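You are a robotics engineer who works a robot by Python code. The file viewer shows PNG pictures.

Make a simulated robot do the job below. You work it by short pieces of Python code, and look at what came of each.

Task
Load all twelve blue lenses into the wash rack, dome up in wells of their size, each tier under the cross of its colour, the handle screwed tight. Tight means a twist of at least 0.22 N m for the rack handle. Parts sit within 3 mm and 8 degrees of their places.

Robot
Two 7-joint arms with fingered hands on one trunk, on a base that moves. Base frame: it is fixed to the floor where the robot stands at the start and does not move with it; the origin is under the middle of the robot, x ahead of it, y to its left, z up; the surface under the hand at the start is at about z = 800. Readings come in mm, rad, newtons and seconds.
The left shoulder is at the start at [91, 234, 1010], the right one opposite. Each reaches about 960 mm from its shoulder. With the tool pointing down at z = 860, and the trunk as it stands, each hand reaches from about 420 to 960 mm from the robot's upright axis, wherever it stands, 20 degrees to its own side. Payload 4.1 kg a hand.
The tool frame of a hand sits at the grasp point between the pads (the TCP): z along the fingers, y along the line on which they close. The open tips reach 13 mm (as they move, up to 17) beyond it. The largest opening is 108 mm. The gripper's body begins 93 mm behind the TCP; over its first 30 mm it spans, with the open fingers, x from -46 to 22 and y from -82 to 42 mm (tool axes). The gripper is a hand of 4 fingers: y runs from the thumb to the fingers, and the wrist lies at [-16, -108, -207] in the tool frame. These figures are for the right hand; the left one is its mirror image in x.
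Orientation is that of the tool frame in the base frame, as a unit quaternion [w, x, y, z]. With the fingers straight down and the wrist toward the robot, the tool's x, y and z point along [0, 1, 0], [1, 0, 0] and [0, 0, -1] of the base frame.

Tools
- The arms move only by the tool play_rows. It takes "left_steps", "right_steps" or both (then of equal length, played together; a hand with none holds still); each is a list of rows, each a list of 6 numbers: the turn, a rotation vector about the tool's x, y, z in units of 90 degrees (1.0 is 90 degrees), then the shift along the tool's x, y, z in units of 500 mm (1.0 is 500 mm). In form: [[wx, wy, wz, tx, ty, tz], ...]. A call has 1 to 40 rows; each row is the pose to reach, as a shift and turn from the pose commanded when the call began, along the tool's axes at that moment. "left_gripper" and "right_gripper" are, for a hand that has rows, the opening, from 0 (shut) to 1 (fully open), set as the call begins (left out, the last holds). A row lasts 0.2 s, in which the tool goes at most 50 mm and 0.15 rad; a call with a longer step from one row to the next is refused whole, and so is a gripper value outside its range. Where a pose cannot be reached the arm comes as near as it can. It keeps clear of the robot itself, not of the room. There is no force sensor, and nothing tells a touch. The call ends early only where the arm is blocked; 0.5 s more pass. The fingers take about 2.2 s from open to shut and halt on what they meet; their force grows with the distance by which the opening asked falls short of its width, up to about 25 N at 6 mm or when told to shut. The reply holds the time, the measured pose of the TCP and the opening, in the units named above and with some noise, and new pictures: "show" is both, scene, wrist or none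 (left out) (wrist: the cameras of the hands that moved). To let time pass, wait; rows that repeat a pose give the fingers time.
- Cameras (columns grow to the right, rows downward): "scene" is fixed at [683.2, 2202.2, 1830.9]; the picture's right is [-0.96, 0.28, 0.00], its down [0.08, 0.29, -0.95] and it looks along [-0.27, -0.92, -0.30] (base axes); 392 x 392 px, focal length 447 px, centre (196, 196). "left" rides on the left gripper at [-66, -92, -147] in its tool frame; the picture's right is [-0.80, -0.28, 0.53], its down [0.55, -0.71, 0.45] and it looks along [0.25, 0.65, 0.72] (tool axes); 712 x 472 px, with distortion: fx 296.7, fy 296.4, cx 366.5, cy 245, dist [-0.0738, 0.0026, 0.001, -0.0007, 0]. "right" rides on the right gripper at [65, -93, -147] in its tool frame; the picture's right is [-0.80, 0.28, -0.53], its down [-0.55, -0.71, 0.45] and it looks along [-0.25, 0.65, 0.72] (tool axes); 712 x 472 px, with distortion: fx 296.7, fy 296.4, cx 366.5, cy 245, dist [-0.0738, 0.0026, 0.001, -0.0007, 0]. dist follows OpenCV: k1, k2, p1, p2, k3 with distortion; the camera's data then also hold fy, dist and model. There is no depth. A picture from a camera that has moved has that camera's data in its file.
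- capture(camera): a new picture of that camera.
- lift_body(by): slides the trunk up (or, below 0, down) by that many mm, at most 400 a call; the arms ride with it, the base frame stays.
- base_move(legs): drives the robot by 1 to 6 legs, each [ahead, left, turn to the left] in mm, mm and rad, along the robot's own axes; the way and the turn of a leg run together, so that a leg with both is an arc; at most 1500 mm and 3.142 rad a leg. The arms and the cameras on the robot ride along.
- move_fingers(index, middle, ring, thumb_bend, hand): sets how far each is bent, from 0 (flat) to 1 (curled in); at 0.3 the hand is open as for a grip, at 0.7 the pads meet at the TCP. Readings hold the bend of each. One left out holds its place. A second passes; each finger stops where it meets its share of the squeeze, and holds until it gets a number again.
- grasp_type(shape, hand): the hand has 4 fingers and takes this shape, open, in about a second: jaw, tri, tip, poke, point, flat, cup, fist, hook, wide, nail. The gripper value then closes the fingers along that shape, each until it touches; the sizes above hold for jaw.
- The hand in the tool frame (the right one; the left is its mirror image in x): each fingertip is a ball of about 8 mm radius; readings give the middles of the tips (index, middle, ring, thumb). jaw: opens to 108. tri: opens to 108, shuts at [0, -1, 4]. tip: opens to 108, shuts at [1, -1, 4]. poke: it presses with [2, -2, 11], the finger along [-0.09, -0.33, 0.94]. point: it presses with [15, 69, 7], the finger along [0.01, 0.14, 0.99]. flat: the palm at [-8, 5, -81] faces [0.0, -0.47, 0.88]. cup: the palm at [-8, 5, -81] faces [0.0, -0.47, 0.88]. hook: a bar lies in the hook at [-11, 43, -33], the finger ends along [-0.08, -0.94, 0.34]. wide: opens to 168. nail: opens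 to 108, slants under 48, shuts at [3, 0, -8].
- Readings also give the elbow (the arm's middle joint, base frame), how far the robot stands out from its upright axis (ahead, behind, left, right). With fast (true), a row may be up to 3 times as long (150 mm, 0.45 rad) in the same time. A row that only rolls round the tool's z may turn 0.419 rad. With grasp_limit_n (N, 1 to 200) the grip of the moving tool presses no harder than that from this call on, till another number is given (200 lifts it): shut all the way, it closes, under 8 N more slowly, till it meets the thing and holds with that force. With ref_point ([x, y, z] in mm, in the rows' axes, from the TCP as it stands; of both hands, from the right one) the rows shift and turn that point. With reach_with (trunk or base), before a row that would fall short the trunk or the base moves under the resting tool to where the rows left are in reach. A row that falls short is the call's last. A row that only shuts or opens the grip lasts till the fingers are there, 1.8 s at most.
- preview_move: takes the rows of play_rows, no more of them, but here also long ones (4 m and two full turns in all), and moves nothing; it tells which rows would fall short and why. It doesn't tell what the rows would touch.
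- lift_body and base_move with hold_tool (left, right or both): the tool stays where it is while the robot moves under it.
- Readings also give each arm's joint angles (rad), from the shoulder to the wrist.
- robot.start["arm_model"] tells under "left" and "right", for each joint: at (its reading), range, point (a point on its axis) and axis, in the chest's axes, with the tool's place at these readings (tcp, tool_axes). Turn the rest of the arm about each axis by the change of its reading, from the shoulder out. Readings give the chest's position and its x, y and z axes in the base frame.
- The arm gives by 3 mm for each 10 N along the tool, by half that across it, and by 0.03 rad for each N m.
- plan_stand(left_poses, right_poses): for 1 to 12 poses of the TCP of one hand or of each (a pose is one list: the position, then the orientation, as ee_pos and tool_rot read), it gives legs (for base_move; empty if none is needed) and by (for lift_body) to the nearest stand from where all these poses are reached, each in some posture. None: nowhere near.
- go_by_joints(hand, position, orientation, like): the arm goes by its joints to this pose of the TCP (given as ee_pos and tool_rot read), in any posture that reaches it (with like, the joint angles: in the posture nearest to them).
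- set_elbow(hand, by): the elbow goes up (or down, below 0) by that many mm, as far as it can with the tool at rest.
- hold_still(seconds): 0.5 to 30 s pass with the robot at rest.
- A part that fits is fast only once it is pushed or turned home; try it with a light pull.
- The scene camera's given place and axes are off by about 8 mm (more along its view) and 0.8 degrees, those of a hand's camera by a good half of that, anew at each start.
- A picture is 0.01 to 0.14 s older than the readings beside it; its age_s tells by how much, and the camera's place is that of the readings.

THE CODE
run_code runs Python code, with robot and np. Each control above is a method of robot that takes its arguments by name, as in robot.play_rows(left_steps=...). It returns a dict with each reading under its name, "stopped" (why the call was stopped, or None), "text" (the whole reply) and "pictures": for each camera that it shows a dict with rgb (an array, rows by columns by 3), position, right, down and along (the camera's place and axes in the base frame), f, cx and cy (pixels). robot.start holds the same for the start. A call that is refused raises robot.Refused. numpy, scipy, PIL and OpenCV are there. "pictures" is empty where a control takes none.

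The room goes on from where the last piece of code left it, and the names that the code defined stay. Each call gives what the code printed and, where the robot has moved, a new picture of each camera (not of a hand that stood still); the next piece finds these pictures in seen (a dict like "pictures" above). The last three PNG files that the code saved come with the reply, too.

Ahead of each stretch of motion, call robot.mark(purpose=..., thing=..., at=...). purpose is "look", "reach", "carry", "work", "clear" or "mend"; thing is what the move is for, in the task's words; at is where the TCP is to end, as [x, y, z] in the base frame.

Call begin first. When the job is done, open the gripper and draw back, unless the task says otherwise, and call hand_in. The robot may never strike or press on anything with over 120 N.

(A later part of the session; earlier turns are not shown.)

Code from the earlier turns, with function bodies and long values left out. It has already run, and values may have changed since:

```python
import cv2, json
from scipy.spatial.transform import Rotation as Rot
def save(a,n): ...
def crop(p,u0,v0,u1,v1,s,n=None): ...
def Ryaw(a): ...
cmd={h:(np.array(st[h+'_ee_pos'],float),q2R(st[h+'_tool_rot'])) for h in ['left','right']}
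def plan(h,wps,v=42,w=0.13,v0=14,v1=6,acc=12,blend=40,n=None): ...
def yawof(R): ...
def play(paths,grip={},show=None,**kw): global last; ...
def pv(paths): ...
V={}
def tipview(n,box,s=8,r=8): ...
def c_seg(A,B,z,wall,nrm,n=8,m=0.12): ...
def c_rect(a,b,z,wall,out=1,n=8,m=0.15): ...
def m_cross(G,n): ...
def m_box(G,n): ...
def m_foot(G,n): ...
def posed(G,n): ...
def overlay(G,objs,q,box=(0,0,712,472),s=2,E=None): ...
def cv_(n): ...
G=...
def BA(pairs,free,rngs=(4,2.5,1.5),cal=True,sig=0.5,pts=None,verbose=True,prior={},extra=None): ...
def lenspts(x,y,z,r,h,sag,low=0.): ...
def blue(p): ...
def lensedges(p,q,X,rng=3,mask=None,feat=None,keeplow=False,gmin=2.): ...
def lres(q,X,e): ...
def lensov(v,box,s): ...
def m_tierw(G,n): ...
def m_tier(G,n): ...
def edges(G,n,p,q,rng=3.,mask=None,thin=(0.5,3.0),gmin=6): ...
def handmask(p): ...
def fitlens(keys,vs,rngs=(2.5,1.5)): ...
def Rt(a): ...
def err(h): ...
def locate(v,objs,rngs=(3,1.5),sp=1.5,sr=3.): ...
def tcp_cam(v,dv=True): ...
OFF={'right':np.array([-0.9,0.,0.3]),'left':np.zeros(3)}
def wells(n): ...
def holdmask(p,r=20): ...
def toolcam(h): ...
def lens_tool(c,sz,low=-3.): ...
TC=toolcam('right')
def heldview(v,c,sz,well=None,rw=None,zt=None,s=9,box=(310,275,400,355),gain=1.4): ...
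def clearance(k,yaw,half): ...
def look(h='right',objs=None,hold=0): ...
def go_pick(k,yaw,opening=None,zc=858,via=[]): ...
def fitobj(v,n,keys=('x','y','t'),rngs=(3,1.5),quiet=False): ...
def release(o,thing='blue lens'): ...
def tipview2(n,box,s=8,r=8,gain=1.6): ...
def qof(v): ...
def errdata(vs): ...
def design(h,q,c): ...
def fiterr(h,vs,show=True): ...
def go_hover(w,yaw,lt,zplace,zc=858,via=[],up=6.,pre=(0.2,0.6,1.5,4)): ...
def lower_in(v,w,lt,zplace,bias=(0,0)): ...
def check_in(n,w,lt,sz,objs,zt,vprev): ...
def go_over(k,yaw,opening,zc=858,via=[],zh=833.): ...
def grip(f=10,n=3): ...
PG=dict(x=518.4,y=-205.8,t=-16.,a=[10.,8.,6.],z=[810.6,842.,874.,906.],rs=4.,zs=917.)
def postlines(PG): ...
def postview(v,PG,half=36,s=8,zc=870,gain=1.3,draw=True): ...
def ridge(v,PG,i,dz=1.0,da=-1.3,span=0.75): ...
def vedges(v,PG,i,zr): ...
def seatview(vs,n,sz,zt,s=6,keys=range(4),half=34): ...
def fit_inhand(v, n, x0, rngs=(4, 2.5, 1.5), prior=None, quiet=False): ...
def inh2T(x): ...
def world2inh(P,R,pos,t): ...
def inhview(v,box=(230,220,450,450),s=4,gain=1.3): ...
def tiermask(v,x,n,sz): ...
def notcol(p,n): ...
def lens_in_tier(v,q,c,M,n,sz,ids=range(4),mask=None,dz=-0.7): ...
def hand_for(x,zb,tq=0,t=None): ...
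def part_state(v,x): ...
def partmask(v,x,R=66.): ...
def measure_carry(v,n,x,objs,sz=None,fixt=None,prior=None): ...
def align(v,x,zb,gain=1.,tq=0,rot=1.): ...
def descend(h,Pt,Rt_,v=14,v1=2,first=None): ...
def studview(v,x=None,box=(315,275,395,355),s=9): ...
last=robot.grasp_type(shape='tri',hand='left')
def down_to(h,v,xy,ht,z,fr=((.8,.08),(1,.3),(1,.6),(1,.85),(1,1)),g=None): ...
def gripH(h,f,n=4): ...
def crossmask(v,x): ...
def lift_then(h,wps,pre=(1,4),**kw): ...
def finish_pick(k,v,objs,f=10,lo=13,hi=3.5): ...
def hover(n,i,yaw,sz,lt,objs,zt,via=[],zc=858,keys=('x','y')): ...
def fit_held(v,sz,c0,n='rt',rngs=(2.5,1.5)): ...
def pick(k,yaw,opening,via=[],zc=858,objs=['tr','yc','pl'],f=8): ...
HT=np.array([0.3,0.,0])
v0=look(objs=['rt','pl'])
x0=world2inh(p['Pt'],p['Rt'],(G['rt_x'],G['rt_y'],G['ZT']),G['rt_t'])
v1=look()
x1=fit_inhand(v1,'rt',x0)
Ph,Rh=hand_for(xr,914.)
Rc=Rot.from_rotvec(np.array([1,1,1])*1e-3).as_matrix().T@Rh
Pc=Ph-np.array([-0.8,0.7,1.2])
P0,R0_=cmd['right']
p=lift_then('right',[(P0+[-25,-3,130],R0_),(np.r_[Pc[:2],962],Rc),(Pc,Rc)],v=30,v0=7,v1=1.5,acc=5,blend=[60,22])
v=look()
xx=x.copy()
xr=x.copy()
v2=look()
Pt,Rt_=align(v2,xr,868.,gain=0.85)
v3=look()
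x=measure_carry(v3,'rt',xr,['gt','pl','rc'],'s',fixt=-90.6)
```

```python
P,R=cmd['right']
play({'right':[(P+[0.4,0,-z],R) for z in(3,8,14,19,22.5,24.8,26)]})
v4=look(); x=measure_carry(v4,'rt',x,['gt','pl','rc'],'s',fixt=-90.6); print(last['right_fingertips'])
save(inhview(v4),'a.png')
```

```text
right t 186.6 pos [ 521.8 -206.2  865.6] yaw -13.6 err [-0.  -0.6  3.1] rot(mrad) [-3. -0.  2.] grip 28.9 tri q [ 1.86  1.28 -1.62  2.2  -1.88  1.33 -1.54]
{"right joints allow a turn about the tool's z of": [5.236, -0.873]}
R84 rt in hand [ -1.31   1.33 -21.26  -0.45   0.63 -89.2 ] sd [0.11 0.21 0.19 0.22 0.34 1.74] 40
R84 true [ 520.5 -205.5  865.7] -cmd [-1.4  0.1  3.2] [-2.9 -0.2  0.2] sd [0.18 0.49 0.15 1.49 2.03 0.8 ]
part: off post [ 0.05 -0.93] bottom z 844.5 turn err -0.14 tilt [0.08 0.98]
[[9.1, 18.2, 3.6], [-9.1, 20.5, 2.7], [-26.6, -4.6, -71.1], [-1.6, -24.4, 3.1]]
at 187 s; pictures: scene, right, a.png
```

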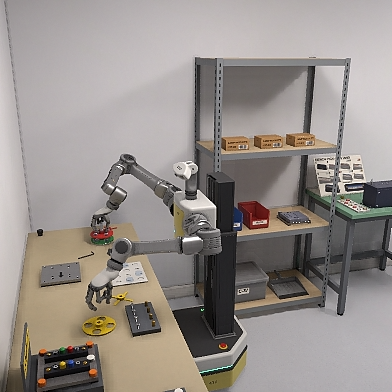

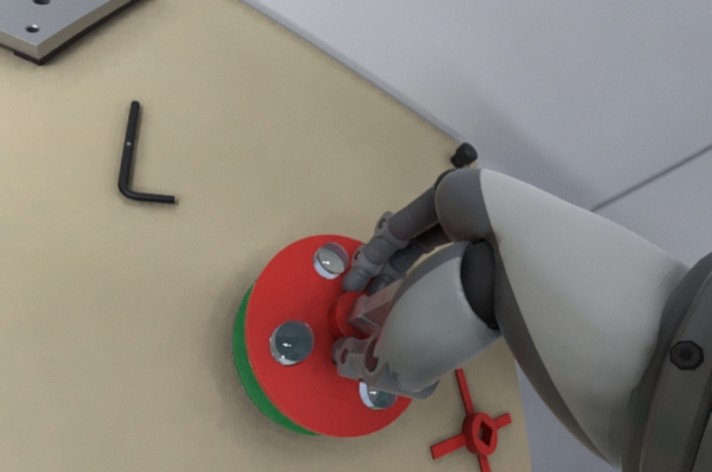

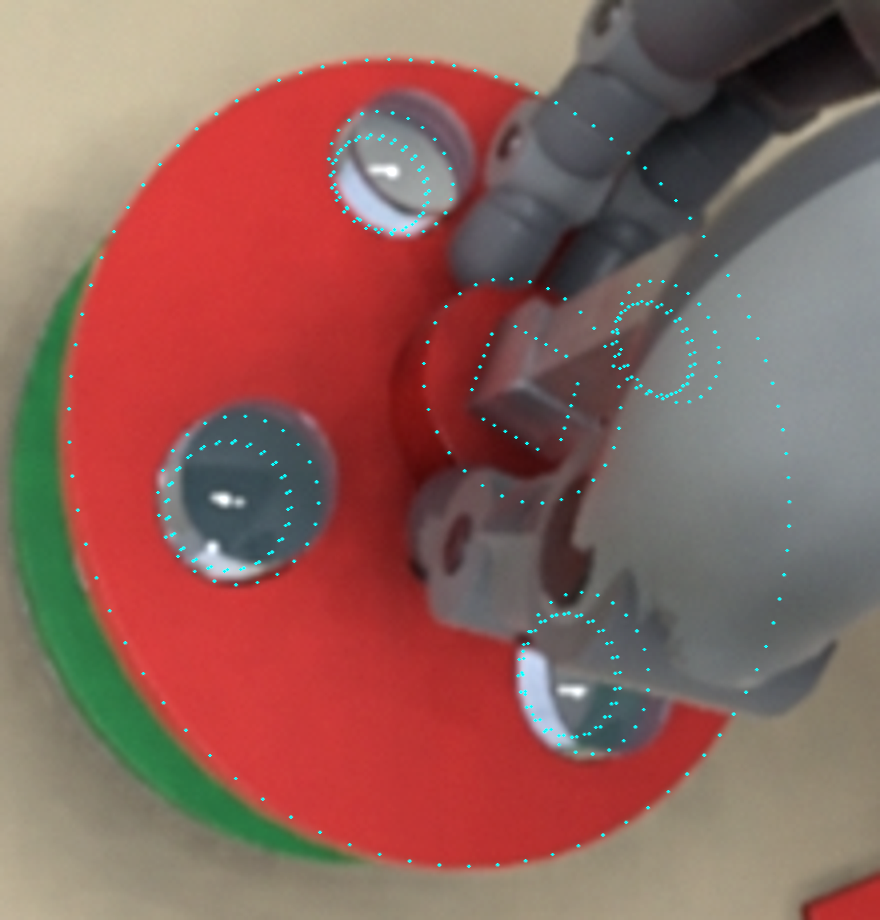

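```python
print({h:(cmd[h][0].round(1), round(yawof(cmd[h][1]),1)) for h in cmd})
print(G)
print(PG, OFF)
print(list(V.keys()))
```

```text
{'left': (array([600., 634., 900.]), np.float64(28.3)), 'right': (array([ 521.8, -205.6,  862.5]), np.float64(-13.8))}
{'ZT': 799.740033945851, 'tR': 63.802350148022704, 'tT': 5.4374066974991475, 'hR': 17.332164704496012, 'hZ': 18.735599500058232, 'gta': 10.29751431000244, 'rta': 8.152378083334785, 'yta': 6.271170642929959, 'gtw': 14.651423354055314, 'rtw': 11.496124812052605, 'ytw': 17.410198217639145, 'cR': 17.304451214953023, 'cZ': 11.725353321733737, 'cW': 4.763730843720924, 'cT': 2.5239679101350987, 'gcL': 57.64920722964253, 'rcL': 58.0, 'ycL': 57.60354842782285, 'tra': 81.47692334181427, 'trb': 107.44586593063143, 'trh': 5.924839753589364, 'pla': 90.40761943605425, 'plb': 91.44997401961254, 'plh': 17.815529256792296, 'fR': 63.1782141305478, 'fT': 11.95996605414905, 'gt_x': 518.7, 'gt_y': -205.6, 'gt_t': -14.2, 'rt_x': 704.0210478722998, 'rt_y': -178.12054124932817, 'rt_t': 4.0, 'yt_x': 607.441613829631, 'yt_y': 634.3259078503477, 'yt_t': 28.314595351945965, 'gc_x': 518.7, 'gc_y': -205.6, 'gc_t': -14.2, 'yc_x': 498.20986220855264, 'yc_y': 447.7011915070546, 'yc_t': 9.155481430185219, 'tr_x': 438.76321237921627, 'tr_y': 227.2956908290298, 'tr_t': 0.3659250388778181, 'pl_x': 747.1149684778377, 'pl_y': 155.05347308275995, 'pl_t': 0.11692136338574796, 'ft_x': 518.7, 'ft_y': -205.6, 'ft_t': -16.0, 'rc_x': 467.7882571876069, 'rc_y': -374.6445862380104, 'rc_t': -26.949926561059154, 'gtl': 11.966275877500998, 'rtl': 8.94315851467709, 'ytl': 14.071144334845645, 'lZ': 1.3527550194513005, 'wp': 42.39712091440045, 'gt_z': 811.7, 'gc_z': 831.8, 'gc_rx': 0.0, 'gc_ry': 0.0}
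{'x': 518.7, 'y': -205.6, 't': -14.2, 'a': [9.9, 7.9, 5.9], 'z': [810.6, 842.0, 874.0, 906.0], 'rs': 3.4, 'zs': 917.5} {'right': array([0. , 0.7, 1.4]), 'left': array([-2.5, -1. ,  0.3])}
['R0', 'L0', 'R1', 'L1', 'R2', 'R3', 'R4', 'R5', 'R6', 'R7', 'R8', 'R9', 'R10', 'R11', 'R12', 'R13', 'R14', 'R15', 'R16', 'R17', 'R18', 'Lx', 'R19', 'R20', 'R21', 'R22', 'R23', 'R24', 'R25', 'R26', 'R27', 'R28', 'R29', 'R30', 'R31', 'R32', 'R33', 'R34', 'R35', 'R36', 'R37', 'R38', 'L39', 'R40', 'L41', 'L42', 'L43', 'R44', 'L45', 'R46', 'L47', 'R48', 'L49', 'R50', 'L51', 'R52', 'L53', 'R54', 'R55', 'R56', 'R57', 'R58', 'R59', 'R60', 'R61', 'R62', 'R63', 'R64', 'R65', 'R66', 'R67', 'R68', 'R69', 'R70', 'R71', 'R72', 'R73', 'R74', 'R75', 'R76', 'R77', 'R78', 'R79', 'R80', 'R81', 'R82', 'R83', 'R84']
at 187 s; pictures: none, as the robot has not moved
```

```python
s=robot.capture(camera='scene')
from PIL import Image
im=s['pictures']['scene']['rgb']
Image.fromarray(cv2.resize(im,None,fx=3,fy=3,interpolation=cv2.INTER_CUBIC)).save('scene_now.png')
Image.fromarray(cv2.resize(V['R84']['rgb'],None,fx=2,fy=2,interpolation=cv2.INTER_CUBIC)).save('r84.png')
print(last['text'])
```

```text
time_s: 186.6
left_ee_pos: [598.0, 632.1, 900.2]
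left_tool_rot: [0.0, 0.514, 0.858, -0.001]
left_grip_width: 46.5
left_shape: tri
left_bend: [0.53, 0.53, 0.95, 0.52]
left_fingertips: [[-9.0, 30.5, 3.8], [9.0, 31.1, 4.1], [27.7, -8.3, -60.4], [2.8, -31.1, 2.5]]
left_joint angles: [1.007, 1.782, -1.018, 1.792, 1.304, -1.052, 0.934]
left_elbow: [148.8, 603.4, 1100.9]
right_ee_pos: [521.8, -206.2, 865.6]
right_tool_rot: [0.0, 0.786, 0.618, -0.004]
right_grip_width: 28.9
right_shape: tri
right_bend: [0.63, 0.61, 1.0, 0.57]
right_fingertips: [[9.1, 18.2, 3.6], [-9.1, 20.5, 2.7], [-26.6, -4.6, -71.1], [-1.6, -24.4, 3.1]]
right_joint angles: [1.862, 1.285, -1.618, 2.201, -1.881, 1.328, -1.536]
right_elbow: [318.3, -499.7, 1174.7]
right joints allow a turn about the tool's z of: [5.236, -0.873]
trunk travel left (down, up): [-500.0, 440.0]
robot x, y, heading: [-1.5, -0.8, -0.004]
stands out: [659.0, 289.0, 692.0, 576.0]
chest position: [4.8, 0.8, 994.6]
chest axes: [[1.0, 0.0, -0.0031], [0.0, 1.0, -0.0014], [0.0031, 0.0014, 1.0]]
at 187 s; pictures: scene_now.png, r84.png
```

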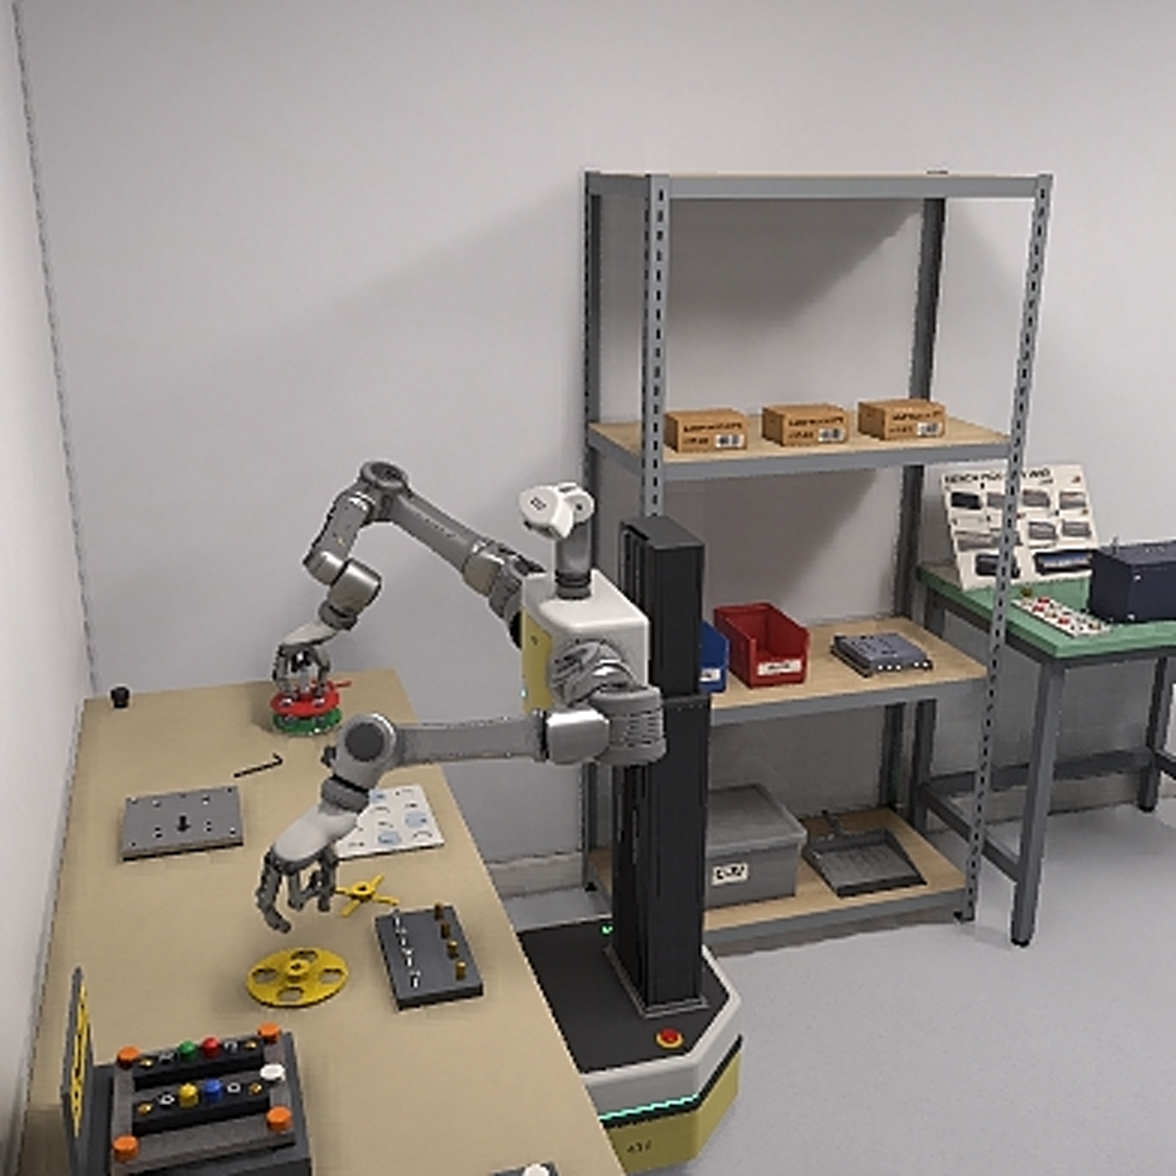

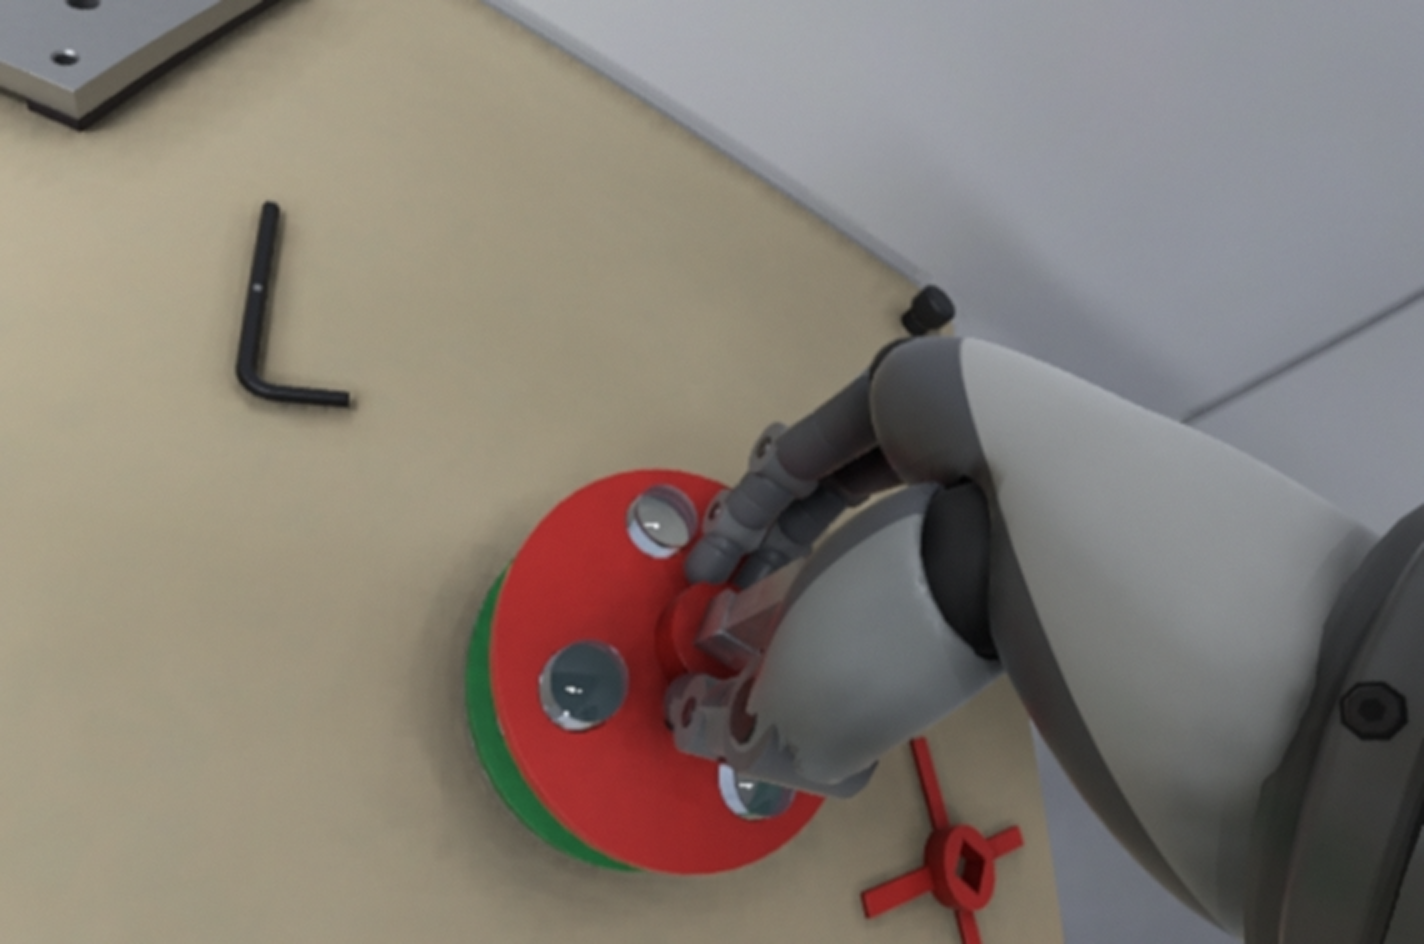

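```python
P,R=cmd['right']
robot.mark(purpose='clear',thing='red tier',at=[float(P[0]),float(P[1]),960.])
play({'right':[(P+[0,0,1],R)]*2},grip={'right':0.42})
G.update(rt_x=PG['x'],rt_y=PG['y'],rt_z=844.3,rt_t=PG['t'])
print(last['right_fingertips'])
P,R=cmd['right']; Rg=Ryaw(-27)
Pg=np.r_[np.array([G['rc_x'],G['rc_y']])-(Rg@np.r_[0.3,0,0])[:2],840]-OFF['right']
p=plan('right',[(np.r_[P[:2]+[-1,0],962],R),(np.r_[Pg[:2]+[8,25],945],Rg),(np.r_[Pg[:2],880],Rg),(Pg,Rg)],v=42,v0=5,v1=2,acc=8,blend=[20,50,20])
for a,b in p: print(np.round(a,1),round(yawof(b),1))
print(pv({'right':p}))
v=look(objs=['rt'])
save(overlay(G,['rt','gt','rc'],cv_(v),(200,200,560,472),4),'a.png')
```

```text
right t 187.5 pos [ 520.9 -205.   866.2] yaw -13.6 err [-0.9  0.6  2.7] rot(mrad) [-2.  1.  2.] grip 35.5 tri q [ 1.86  1.28 -1.62  2.2  -1.88  1.33 -1.54]
{"right joints allow a turn about the tool's z of": [5.236, -0.873]}
[[8.9, 22.0, 4.5], [-9.0, 24.2, 4.1], [-26.6, -4.6, -71.1], [-2.9, -27.8, 2.7]]
[ 521.8 -205.6  871.3] -13.8
[ 521.6 -205.6  886.8] -13.8
[ 521.4 -205.6  910.2] -13.8
[ 521.1 -205.6  941.5] -13.8
[ 512.8 -231.3  959. ] -16.1
[ 500.5 -270.9  954.3] -19.7
[ 488.2 -310.2  949.6] -23.3
[ 477.8 -343.6  937.1] -27.0
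[ 471.7 -362.9  913.1] -27.0
[ 468.9 -371.8  888.4] -27.0
[ 467.7 -375.3  868. ] -27.0
[ 467.7 -375.6  852.7] -27.0
[ 467.7 -375.6  842.9] -27.0
[ 467.7 -375.6  838.6] -27.0
14 rows OK
True
R85 true [ 520.8 -204.8  864.6] -cmd [-1.   0.8  1.1] [-2.8  0.8  2.4] sd [0.16 0.11 0.19]
at 188 s; pictures: scene, right, a.png
```

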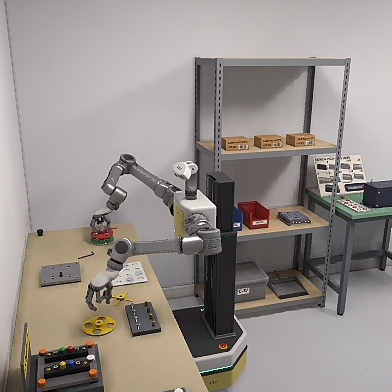

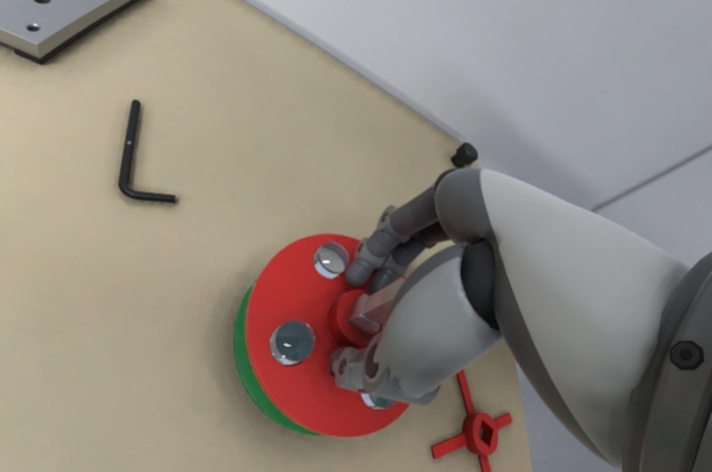

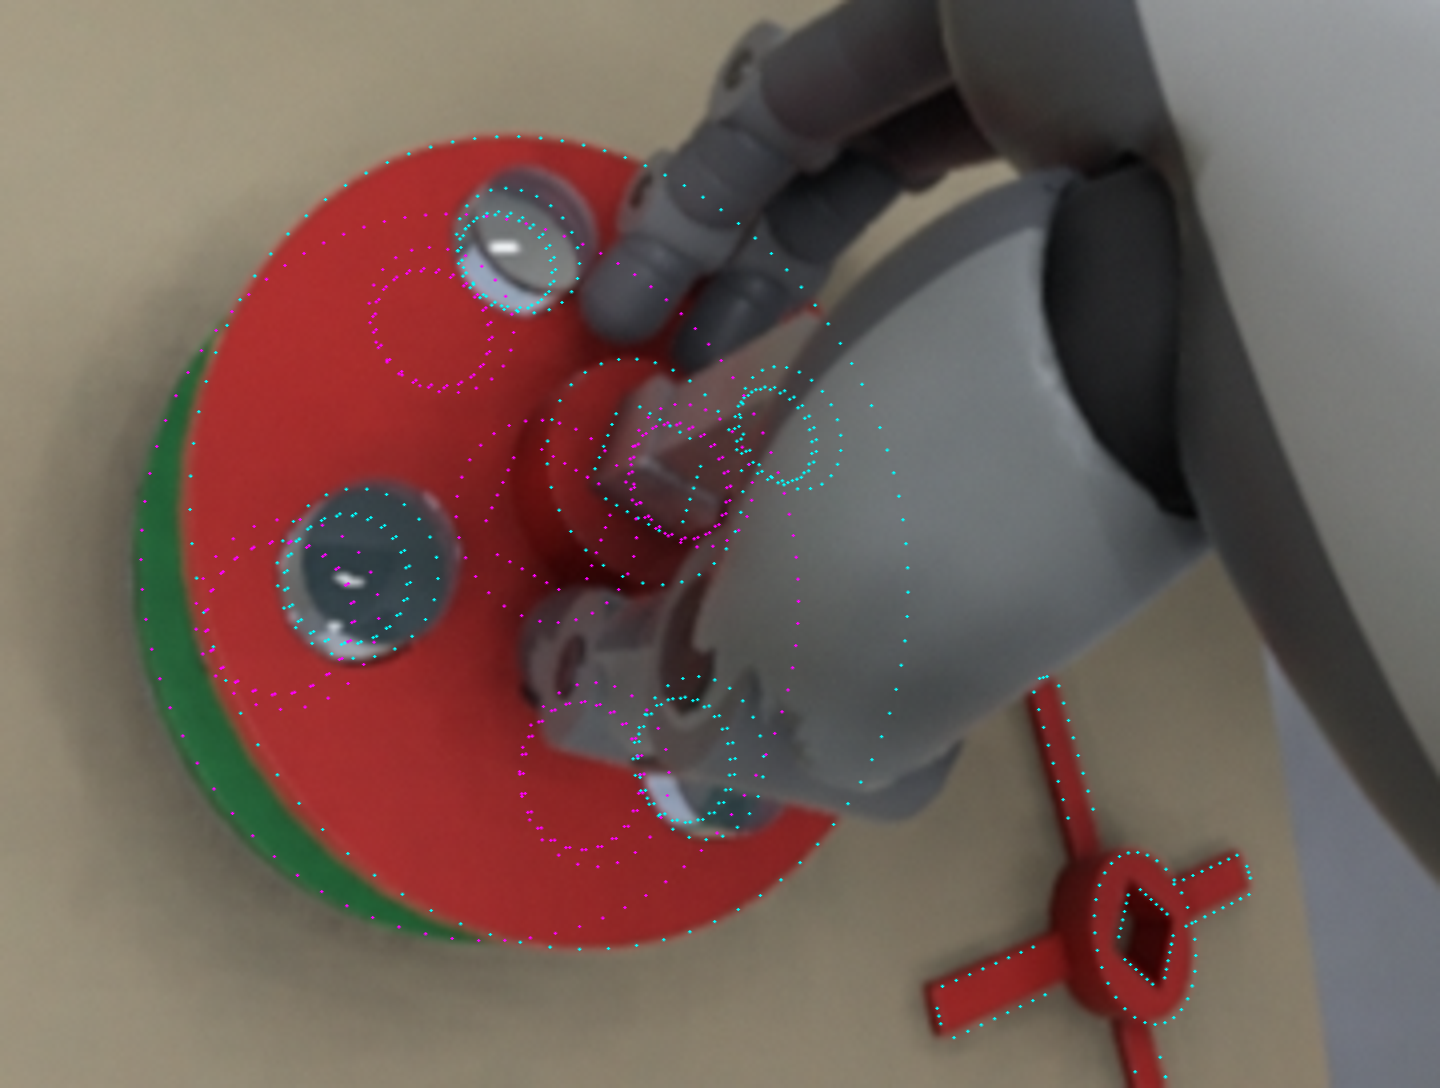

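```python
robot.mark(purpose='reach',thing='red cross',at=[467.8,-374.6,815.])
p=plan('right',[(np.r_[P[:2]+[0,-0.5],962],R),(np.r_[Pg[:2]+[8,25],945],Rg),(np.r_[Pg[:2],880],Rg),(Pg,Rg)],v=42,v0=3,v1=2,acc=7,blend=[20,50,20])
assert pv({'right':p}); play({'right':p})
v=look(objs=['rc','rt','gt'])
save(overlay(G,['rt','gt','rc'],cv_(v),(0,0,712,472),2),'a.png')
save(overlay(G,['rc'],cv_(v),(230,220,450,450),5),'b.png')
print(last['right_fingertips'])
```

```text
15 rows OK
right t 191.1 pos [ 467.5 -376.7  839.8] yaw -26.9 err [-0.2 -1.1  1.2] rot(mrad) [2. 1. 2.] grip 45.8 tri q [ 1.76  1.78 -1.69  2.31 -1.96  1.25 -1.69]
{"right joints allow a turn about the tool's z of": [5.236, -0.698]}
R86 true [ 466.1 -376.4  839.2] -cmd [-1.6 -0.8  0.6] [-1.5  3.9  1.6] sd [0.08 0.07 0.11]
[[9.1, 30.3, 3.7], [-8.9, 30.0, 4.4], [-27.5, -7.8, -59.5], [-2.4, -31.3, 2.9]]
at 191 s; pictures: scene, right, a.png, b.png
```

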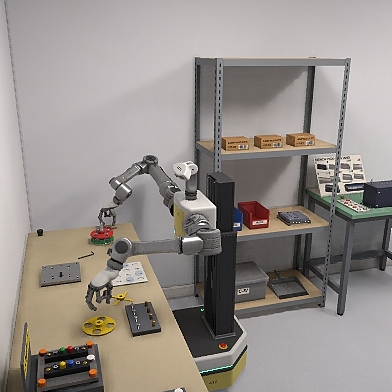

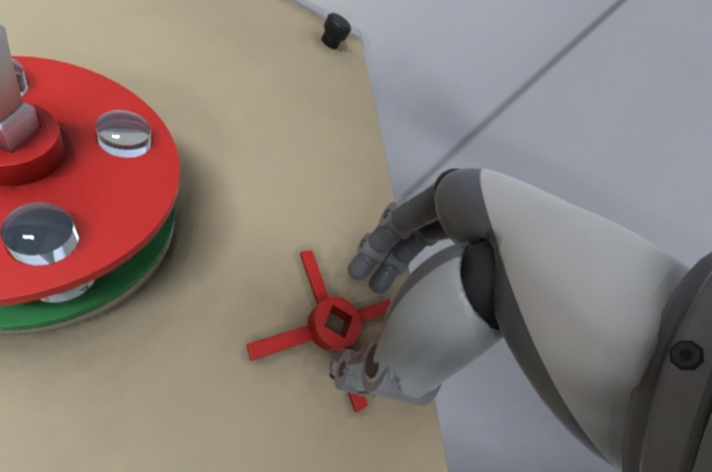

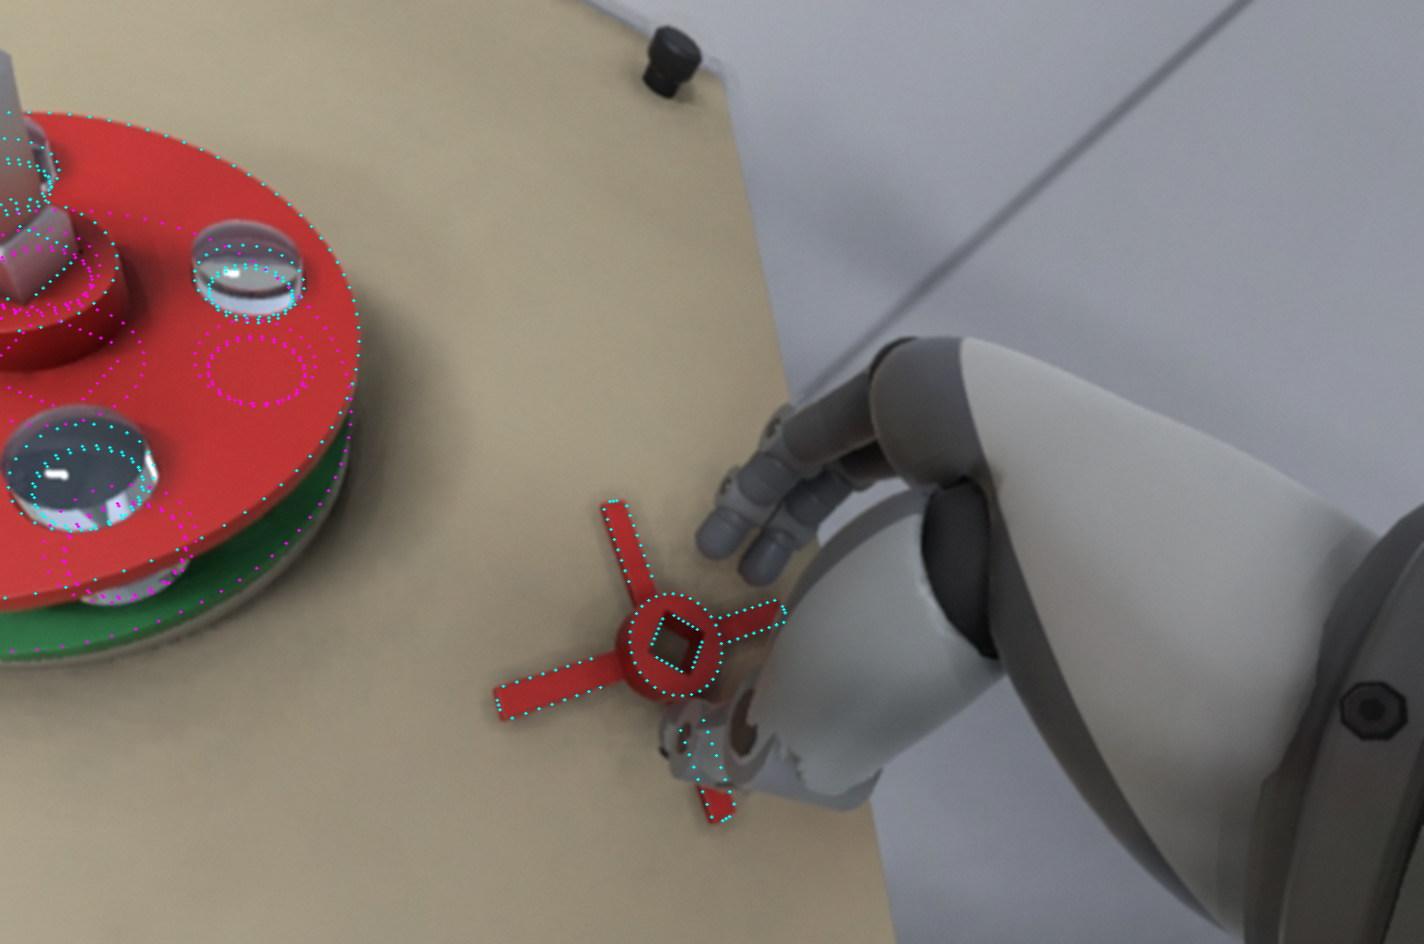

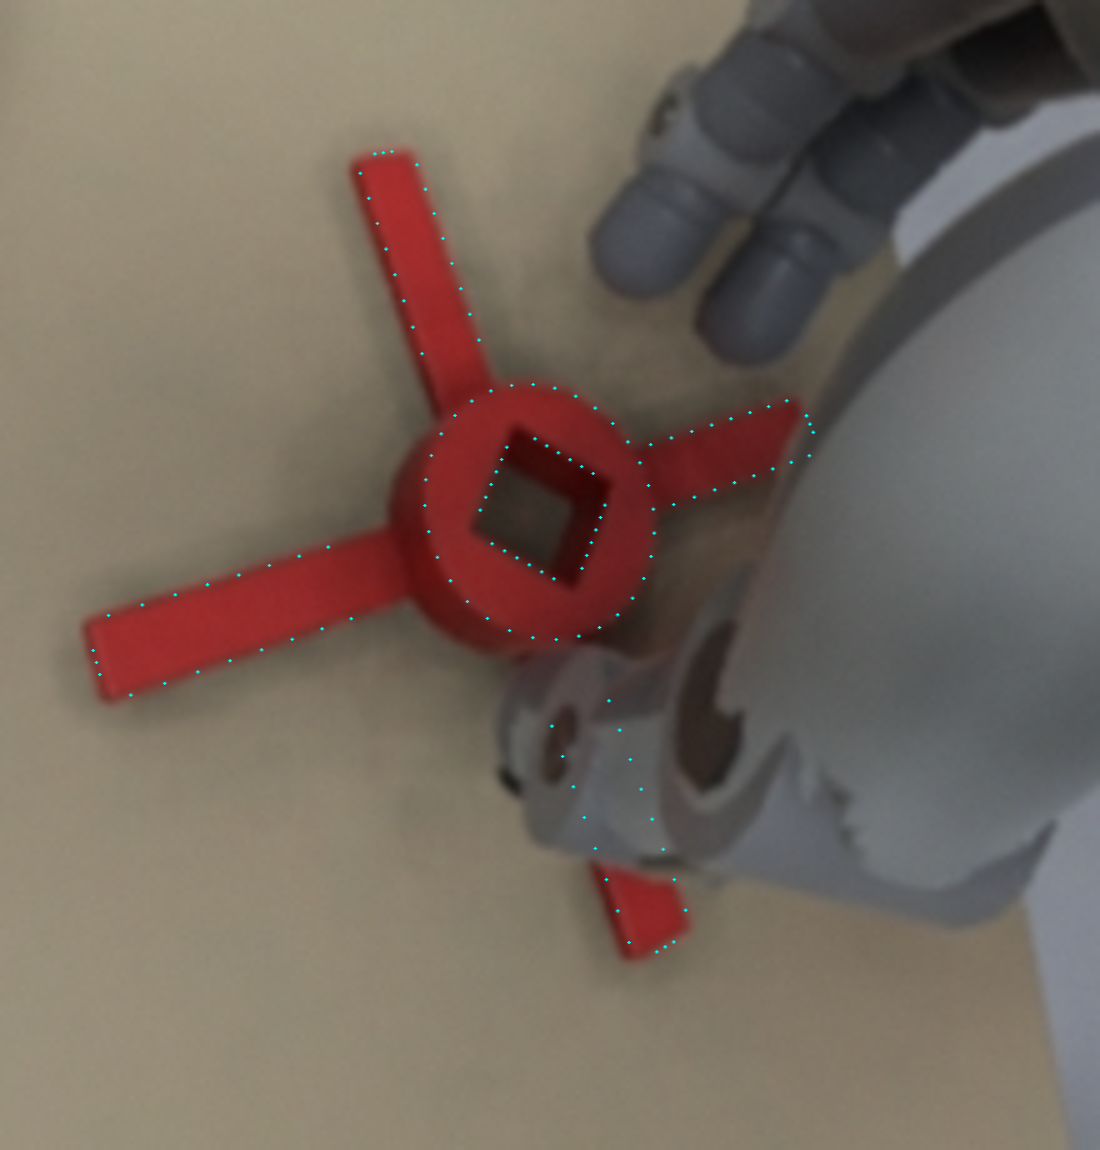

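```python
fitobj(v,'rc',('x','y','t')); print(G['rc_x'],G['rc_y'],G['rc_t'])
down_to('right',v,(G['rc_x'],G['rc_y']),np.array([0.3,0,0]),815.0)
v=look(objs=['rc','rt']); p=V[v]
print('cross in tool',np.round((np.r_[G['rc_x'],G['rc_y'],G['ZT']]-p['Pt'])@p['Rt'],2),last['right_fingertips'])
save(overlay(G,['rc'],cv_(v),(230,200,450,420),5),'b.png')
```

```text
rc {'x': 467.83, 'y': -374.57, 't': -26.86} moved [0.04 0.07 0.09] sd [0.06 0.08 0.1 ] 84 0.21
467.8290695967851 -374.57305755501113 -26.855522439898152
corr [1.6 1.6 0. ] -24.2
right t 192.6 pos [ 468.8 -376.3  816.2] yaw -26.9 err [-0.5 -2.3  1.8] rot(mrad) [2. 1. 2.] grip 45.8 tri q [ 1.76  1.74 -1.77  2.32 -2.03  1.22 -1.62]
{"right joints allow a turn about the tool's z of": [5.236, -0.698]}
R87 true [ 468.6 -374.6  815.4] -cmd [-0.7 -0.6  1. ] [-0.2  4.9  2.3] sd [0.09 0.04 0.1 ]
cross in tool [-0.28 -0.63 15.63] [[9.1, 30.3, 3.7], [-8.9, 30.0, 4.4], [-27.5, -7.8, -59.5], [-2.4, -31.3, 2.9]]
at 193 s; pictures: scene, right, b.png
```

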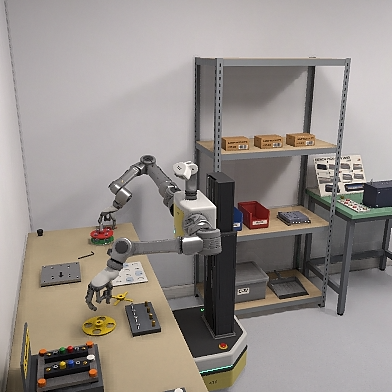

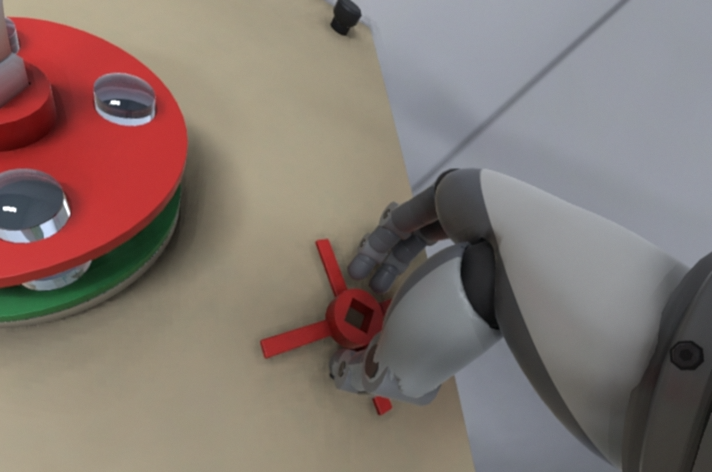

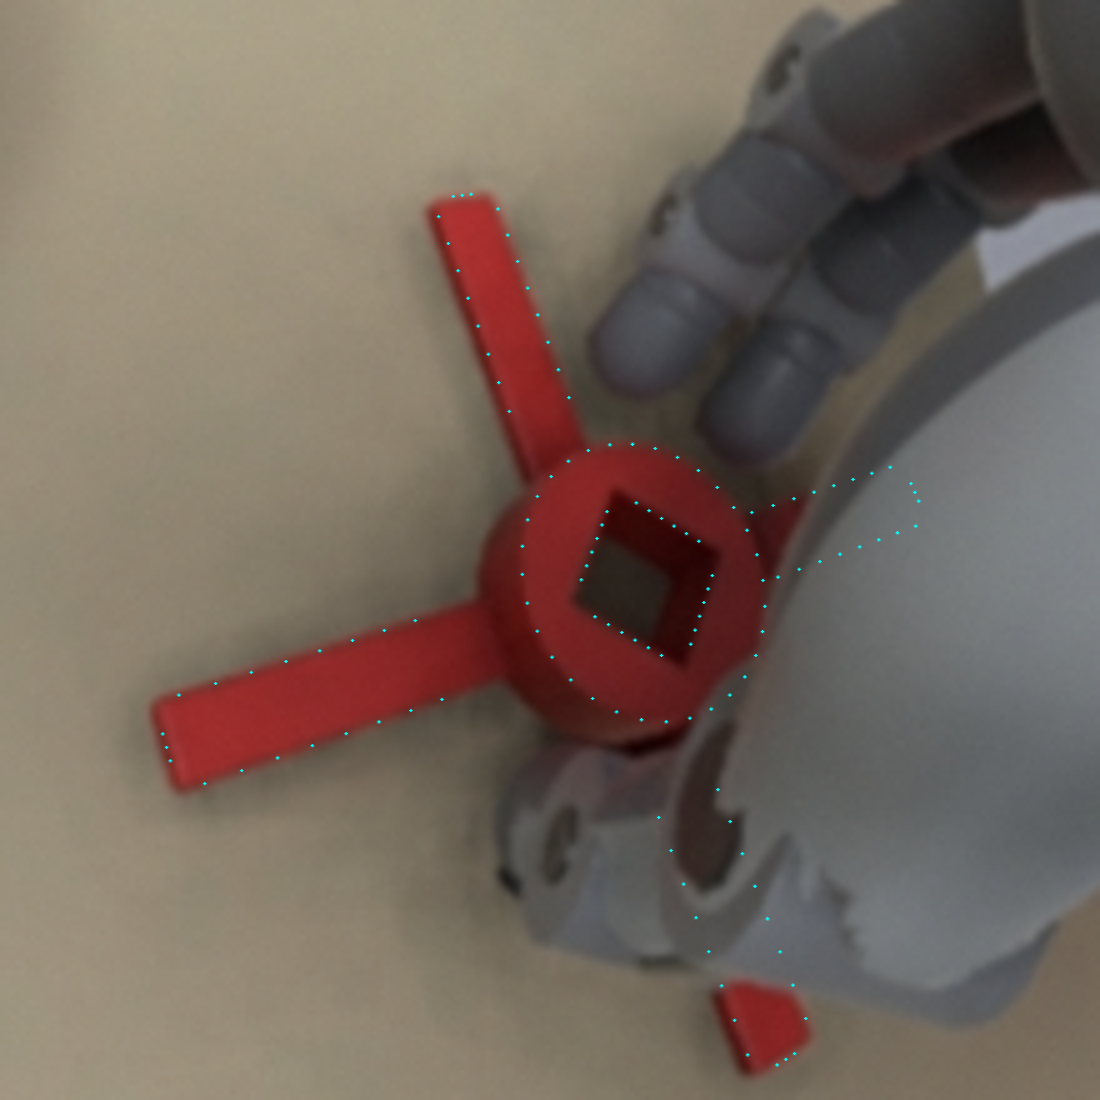

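```python
P,R=cmd['right']
play({'right':[(P+[-0.3,0,-0.9],R)]*4},grip={'right':0},grasp_limit_n=12); print(last['right_fingertips'])
v=look(objs=['rt','gt']); p=V[v]
x=world2inh(p['Pt'],p['Rt'],[G['rc_x'],G['rc_y'],G['ZT']],G['rc_t']); print(x.round(2))
x=fit_inhand(v,'rc',x)
save(inhview(v,(230,200,450,420),5),'b.png')
```

```text
right t 195.3 pos [ 467.4 -373.9  815.1] yaw -26.9 err [-1.6  0.1  1.6] rot(mrad) [-1. -3.  2.] grip 28.0 tri q [ 1.76  1.74 -1.77  2.32 -2.04  1.22 -1.61]
{"right joints allow a turn about the tool's z of": [5.236, -0.698]}
[[9.6, 19.1, 5.1], [-8.1, 22.1, 4.3], [-27.8, -5.5, -70.7], [-1.7, -23.6, 3.3]]
R88 true [ 468.8 -373.   813.6] -cmd [-0.1  1.   0.1] [-0.5 -2.7  0. ] sd [0.51 0.16 0.3 ]
[-1.830e+00  2.300e-01 -1.387e+01  1.500e-01  4.000e-02 -8.986e+01]
R88 rc in hand [  0.58   1.71 -13.58   0.11  -1.27 -84.74] sd [0.45 0.43 0.68 0.35 0.78 0.15] 58
at 195 s; pictures: scene, right, b.png
```

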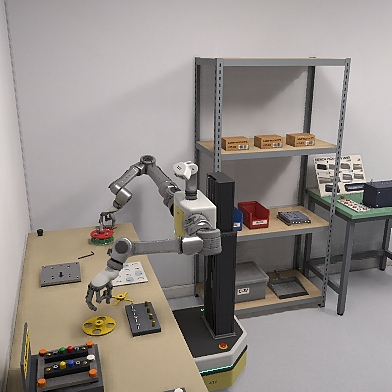

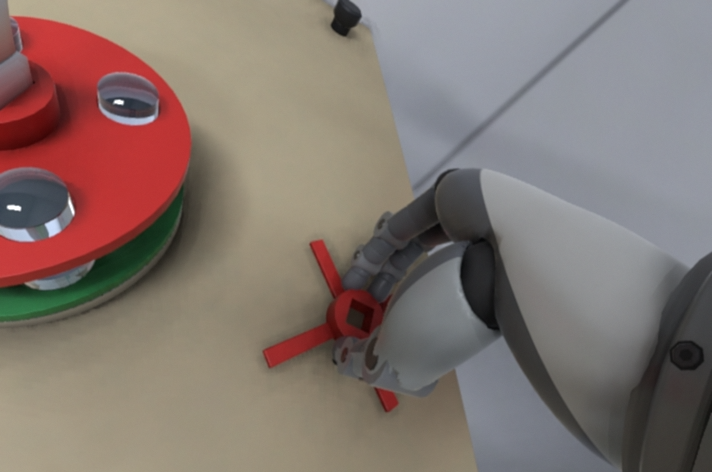

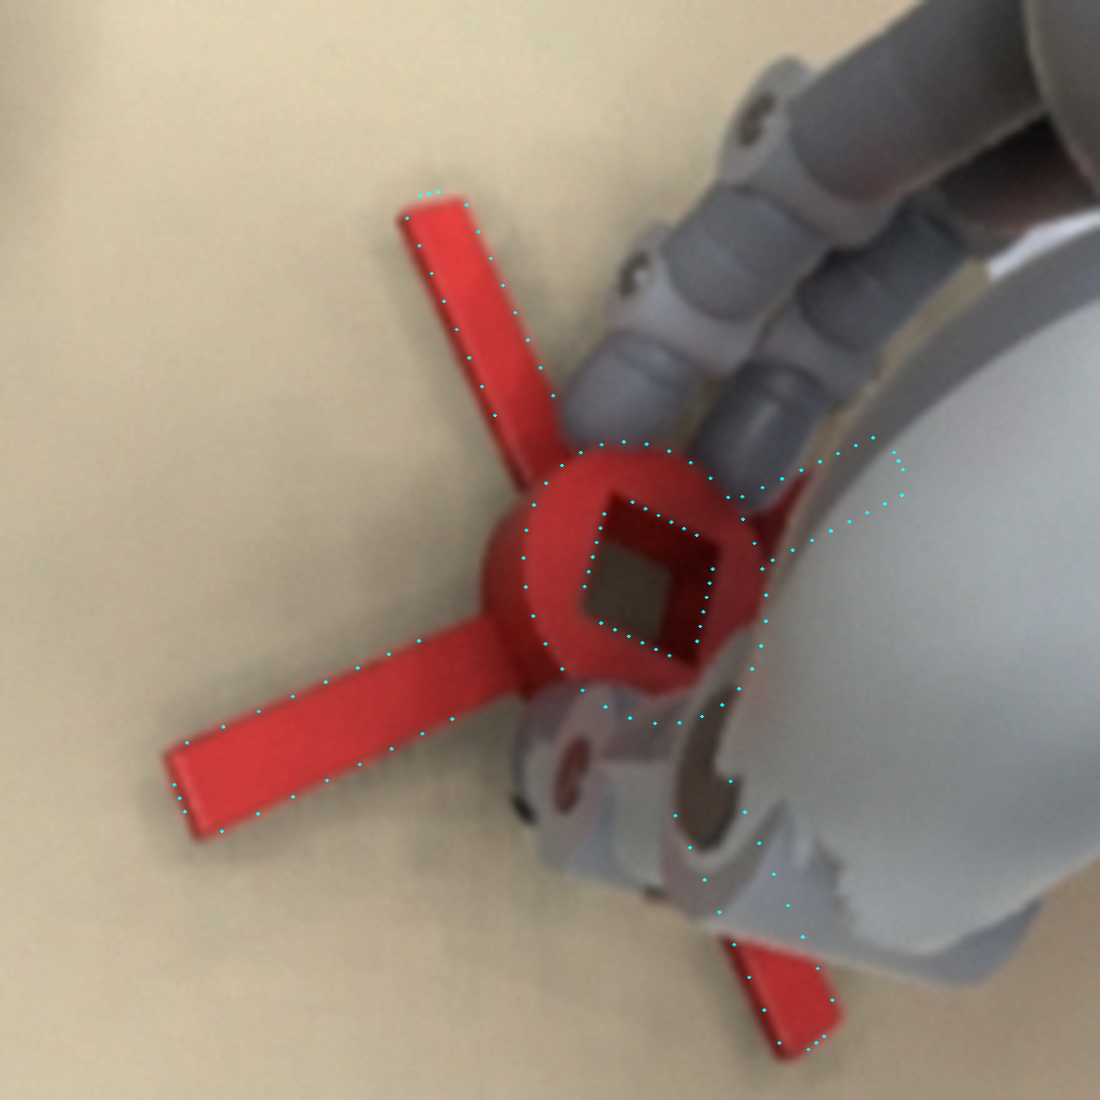

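```python
xr=x.copy(); xr[3:5]=0
for tq in range(-2,2):
    Ph,Rh=hand_for(xr,922,tq); print(tq,Ph.round(1),round(yawof(Rh),1))
tq=min(range(-2,2),key=lambda t:abs(yawof(hand_for(xr,922,t)[1])+15)); Ph,Rh=hand_for(xr,922,tq); Ph=Ph-np.array([-1,0.5,1.2])
P,R=cmd['right']
robot.mark(purpose='carry',thing='red cross',at=[518.7,-205.6,879.])
p=lift_then('right',[(np.r_[P[:2],880],R),(np.r_[P[:2]+[12,40],950],R),(np.r_[Ph[:2],958],Rh),(Ph,Rh)],pre=(0.3,1,3),v=42,v0=6,v1=1.5,acc=7,blend=[30,40,15])
for a,b in p: print(np.round(a,1),round(yawof(b),1))
assert pv({'right':p}); play({'right':p})
v=look(); xr=measure_carry(v,'rc',xr,['rt','gt','pl'])
save(np.hstack([inhview(v,(250,220,430,400),5),studview(v,box=(305,265,405,365),s=9)]),'b.png'); print(last['right_fingertips'])
```

```text
-2 [ 517.3 -204.5  935.6] 160.5
-1 [ 517.6 -207.   935.6] -109.5
0 [ 520.1 -206.7  935.6] -19.5
1 [ 519.8 -204.2  935.6] 70.5
[ 469.  -374.   813.8] -27.0
[ 469.  -374.   814.5] -27.0
[ 469.  -374.   816.5] -27.0
[ 469.  -374.   823.7] -27.0
[ 469.  -374.   837.3] -27.0
[ 469.  -373.8  857.3] -27.0
[ 470.4 -369.1  883.1] -27.0
[ 474.5 -355.5  912.4] -27.0
[ 481.7 -331.9  940.3] -27.0
[ 491.3 -301.3  951.9] -25.1
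[ 500.4 -272.7  953.9] -23.4
[ 508.1 -248.4  955.4] -21.9
[ 514.4 -228.4  956.7] -20.7
[ 519.4 -212.8  955.5] -19.5
[ 521.1 -207.3  945.4] -19.5
[ 521.1 -207.2  937.7] -19.5
[ 521.1 -207.2  934.4] -19.5
17 rows OK
right t 199.6 pos [ 520.2 -207.3  936.6] yaw -19.5 err [-0.9 -0.1  2.2] rot(mrad) [ 0.  0. -1.] grip 28.0 tri q [ 1.98  1.31 -1.57  2.14 -1.73  1.44 -1.56]
{"right joints allow a turn about the tool's z of": [5.236, -1.047]}
R89 rc in hand [ -0.9    0.31 -15.34   0.16   1.81 -84.64] sd [0.16 0.21 0.27 0.37 0.45 0.14] 53
R89 true [ 518.9 -207.6  935.5] -cmd [-2.2 -0.3  1.1] [ 0.5 -2.  -1.5] sd [0.16 0.19 0.36 1.41 1.21 0.49]
part: off post [-0.33 -2.7 ] bottom z 920.2 turn err 0.01 tilt [0.64 1.62]
[[9.6, 19.1, 5.1], [-8.1, 22.1, 4.3], [-27.6, -4.2, -70.8], [-1.7, -23.6, 3.3]]
at 200 s; pictures: scene, right, b.png
```

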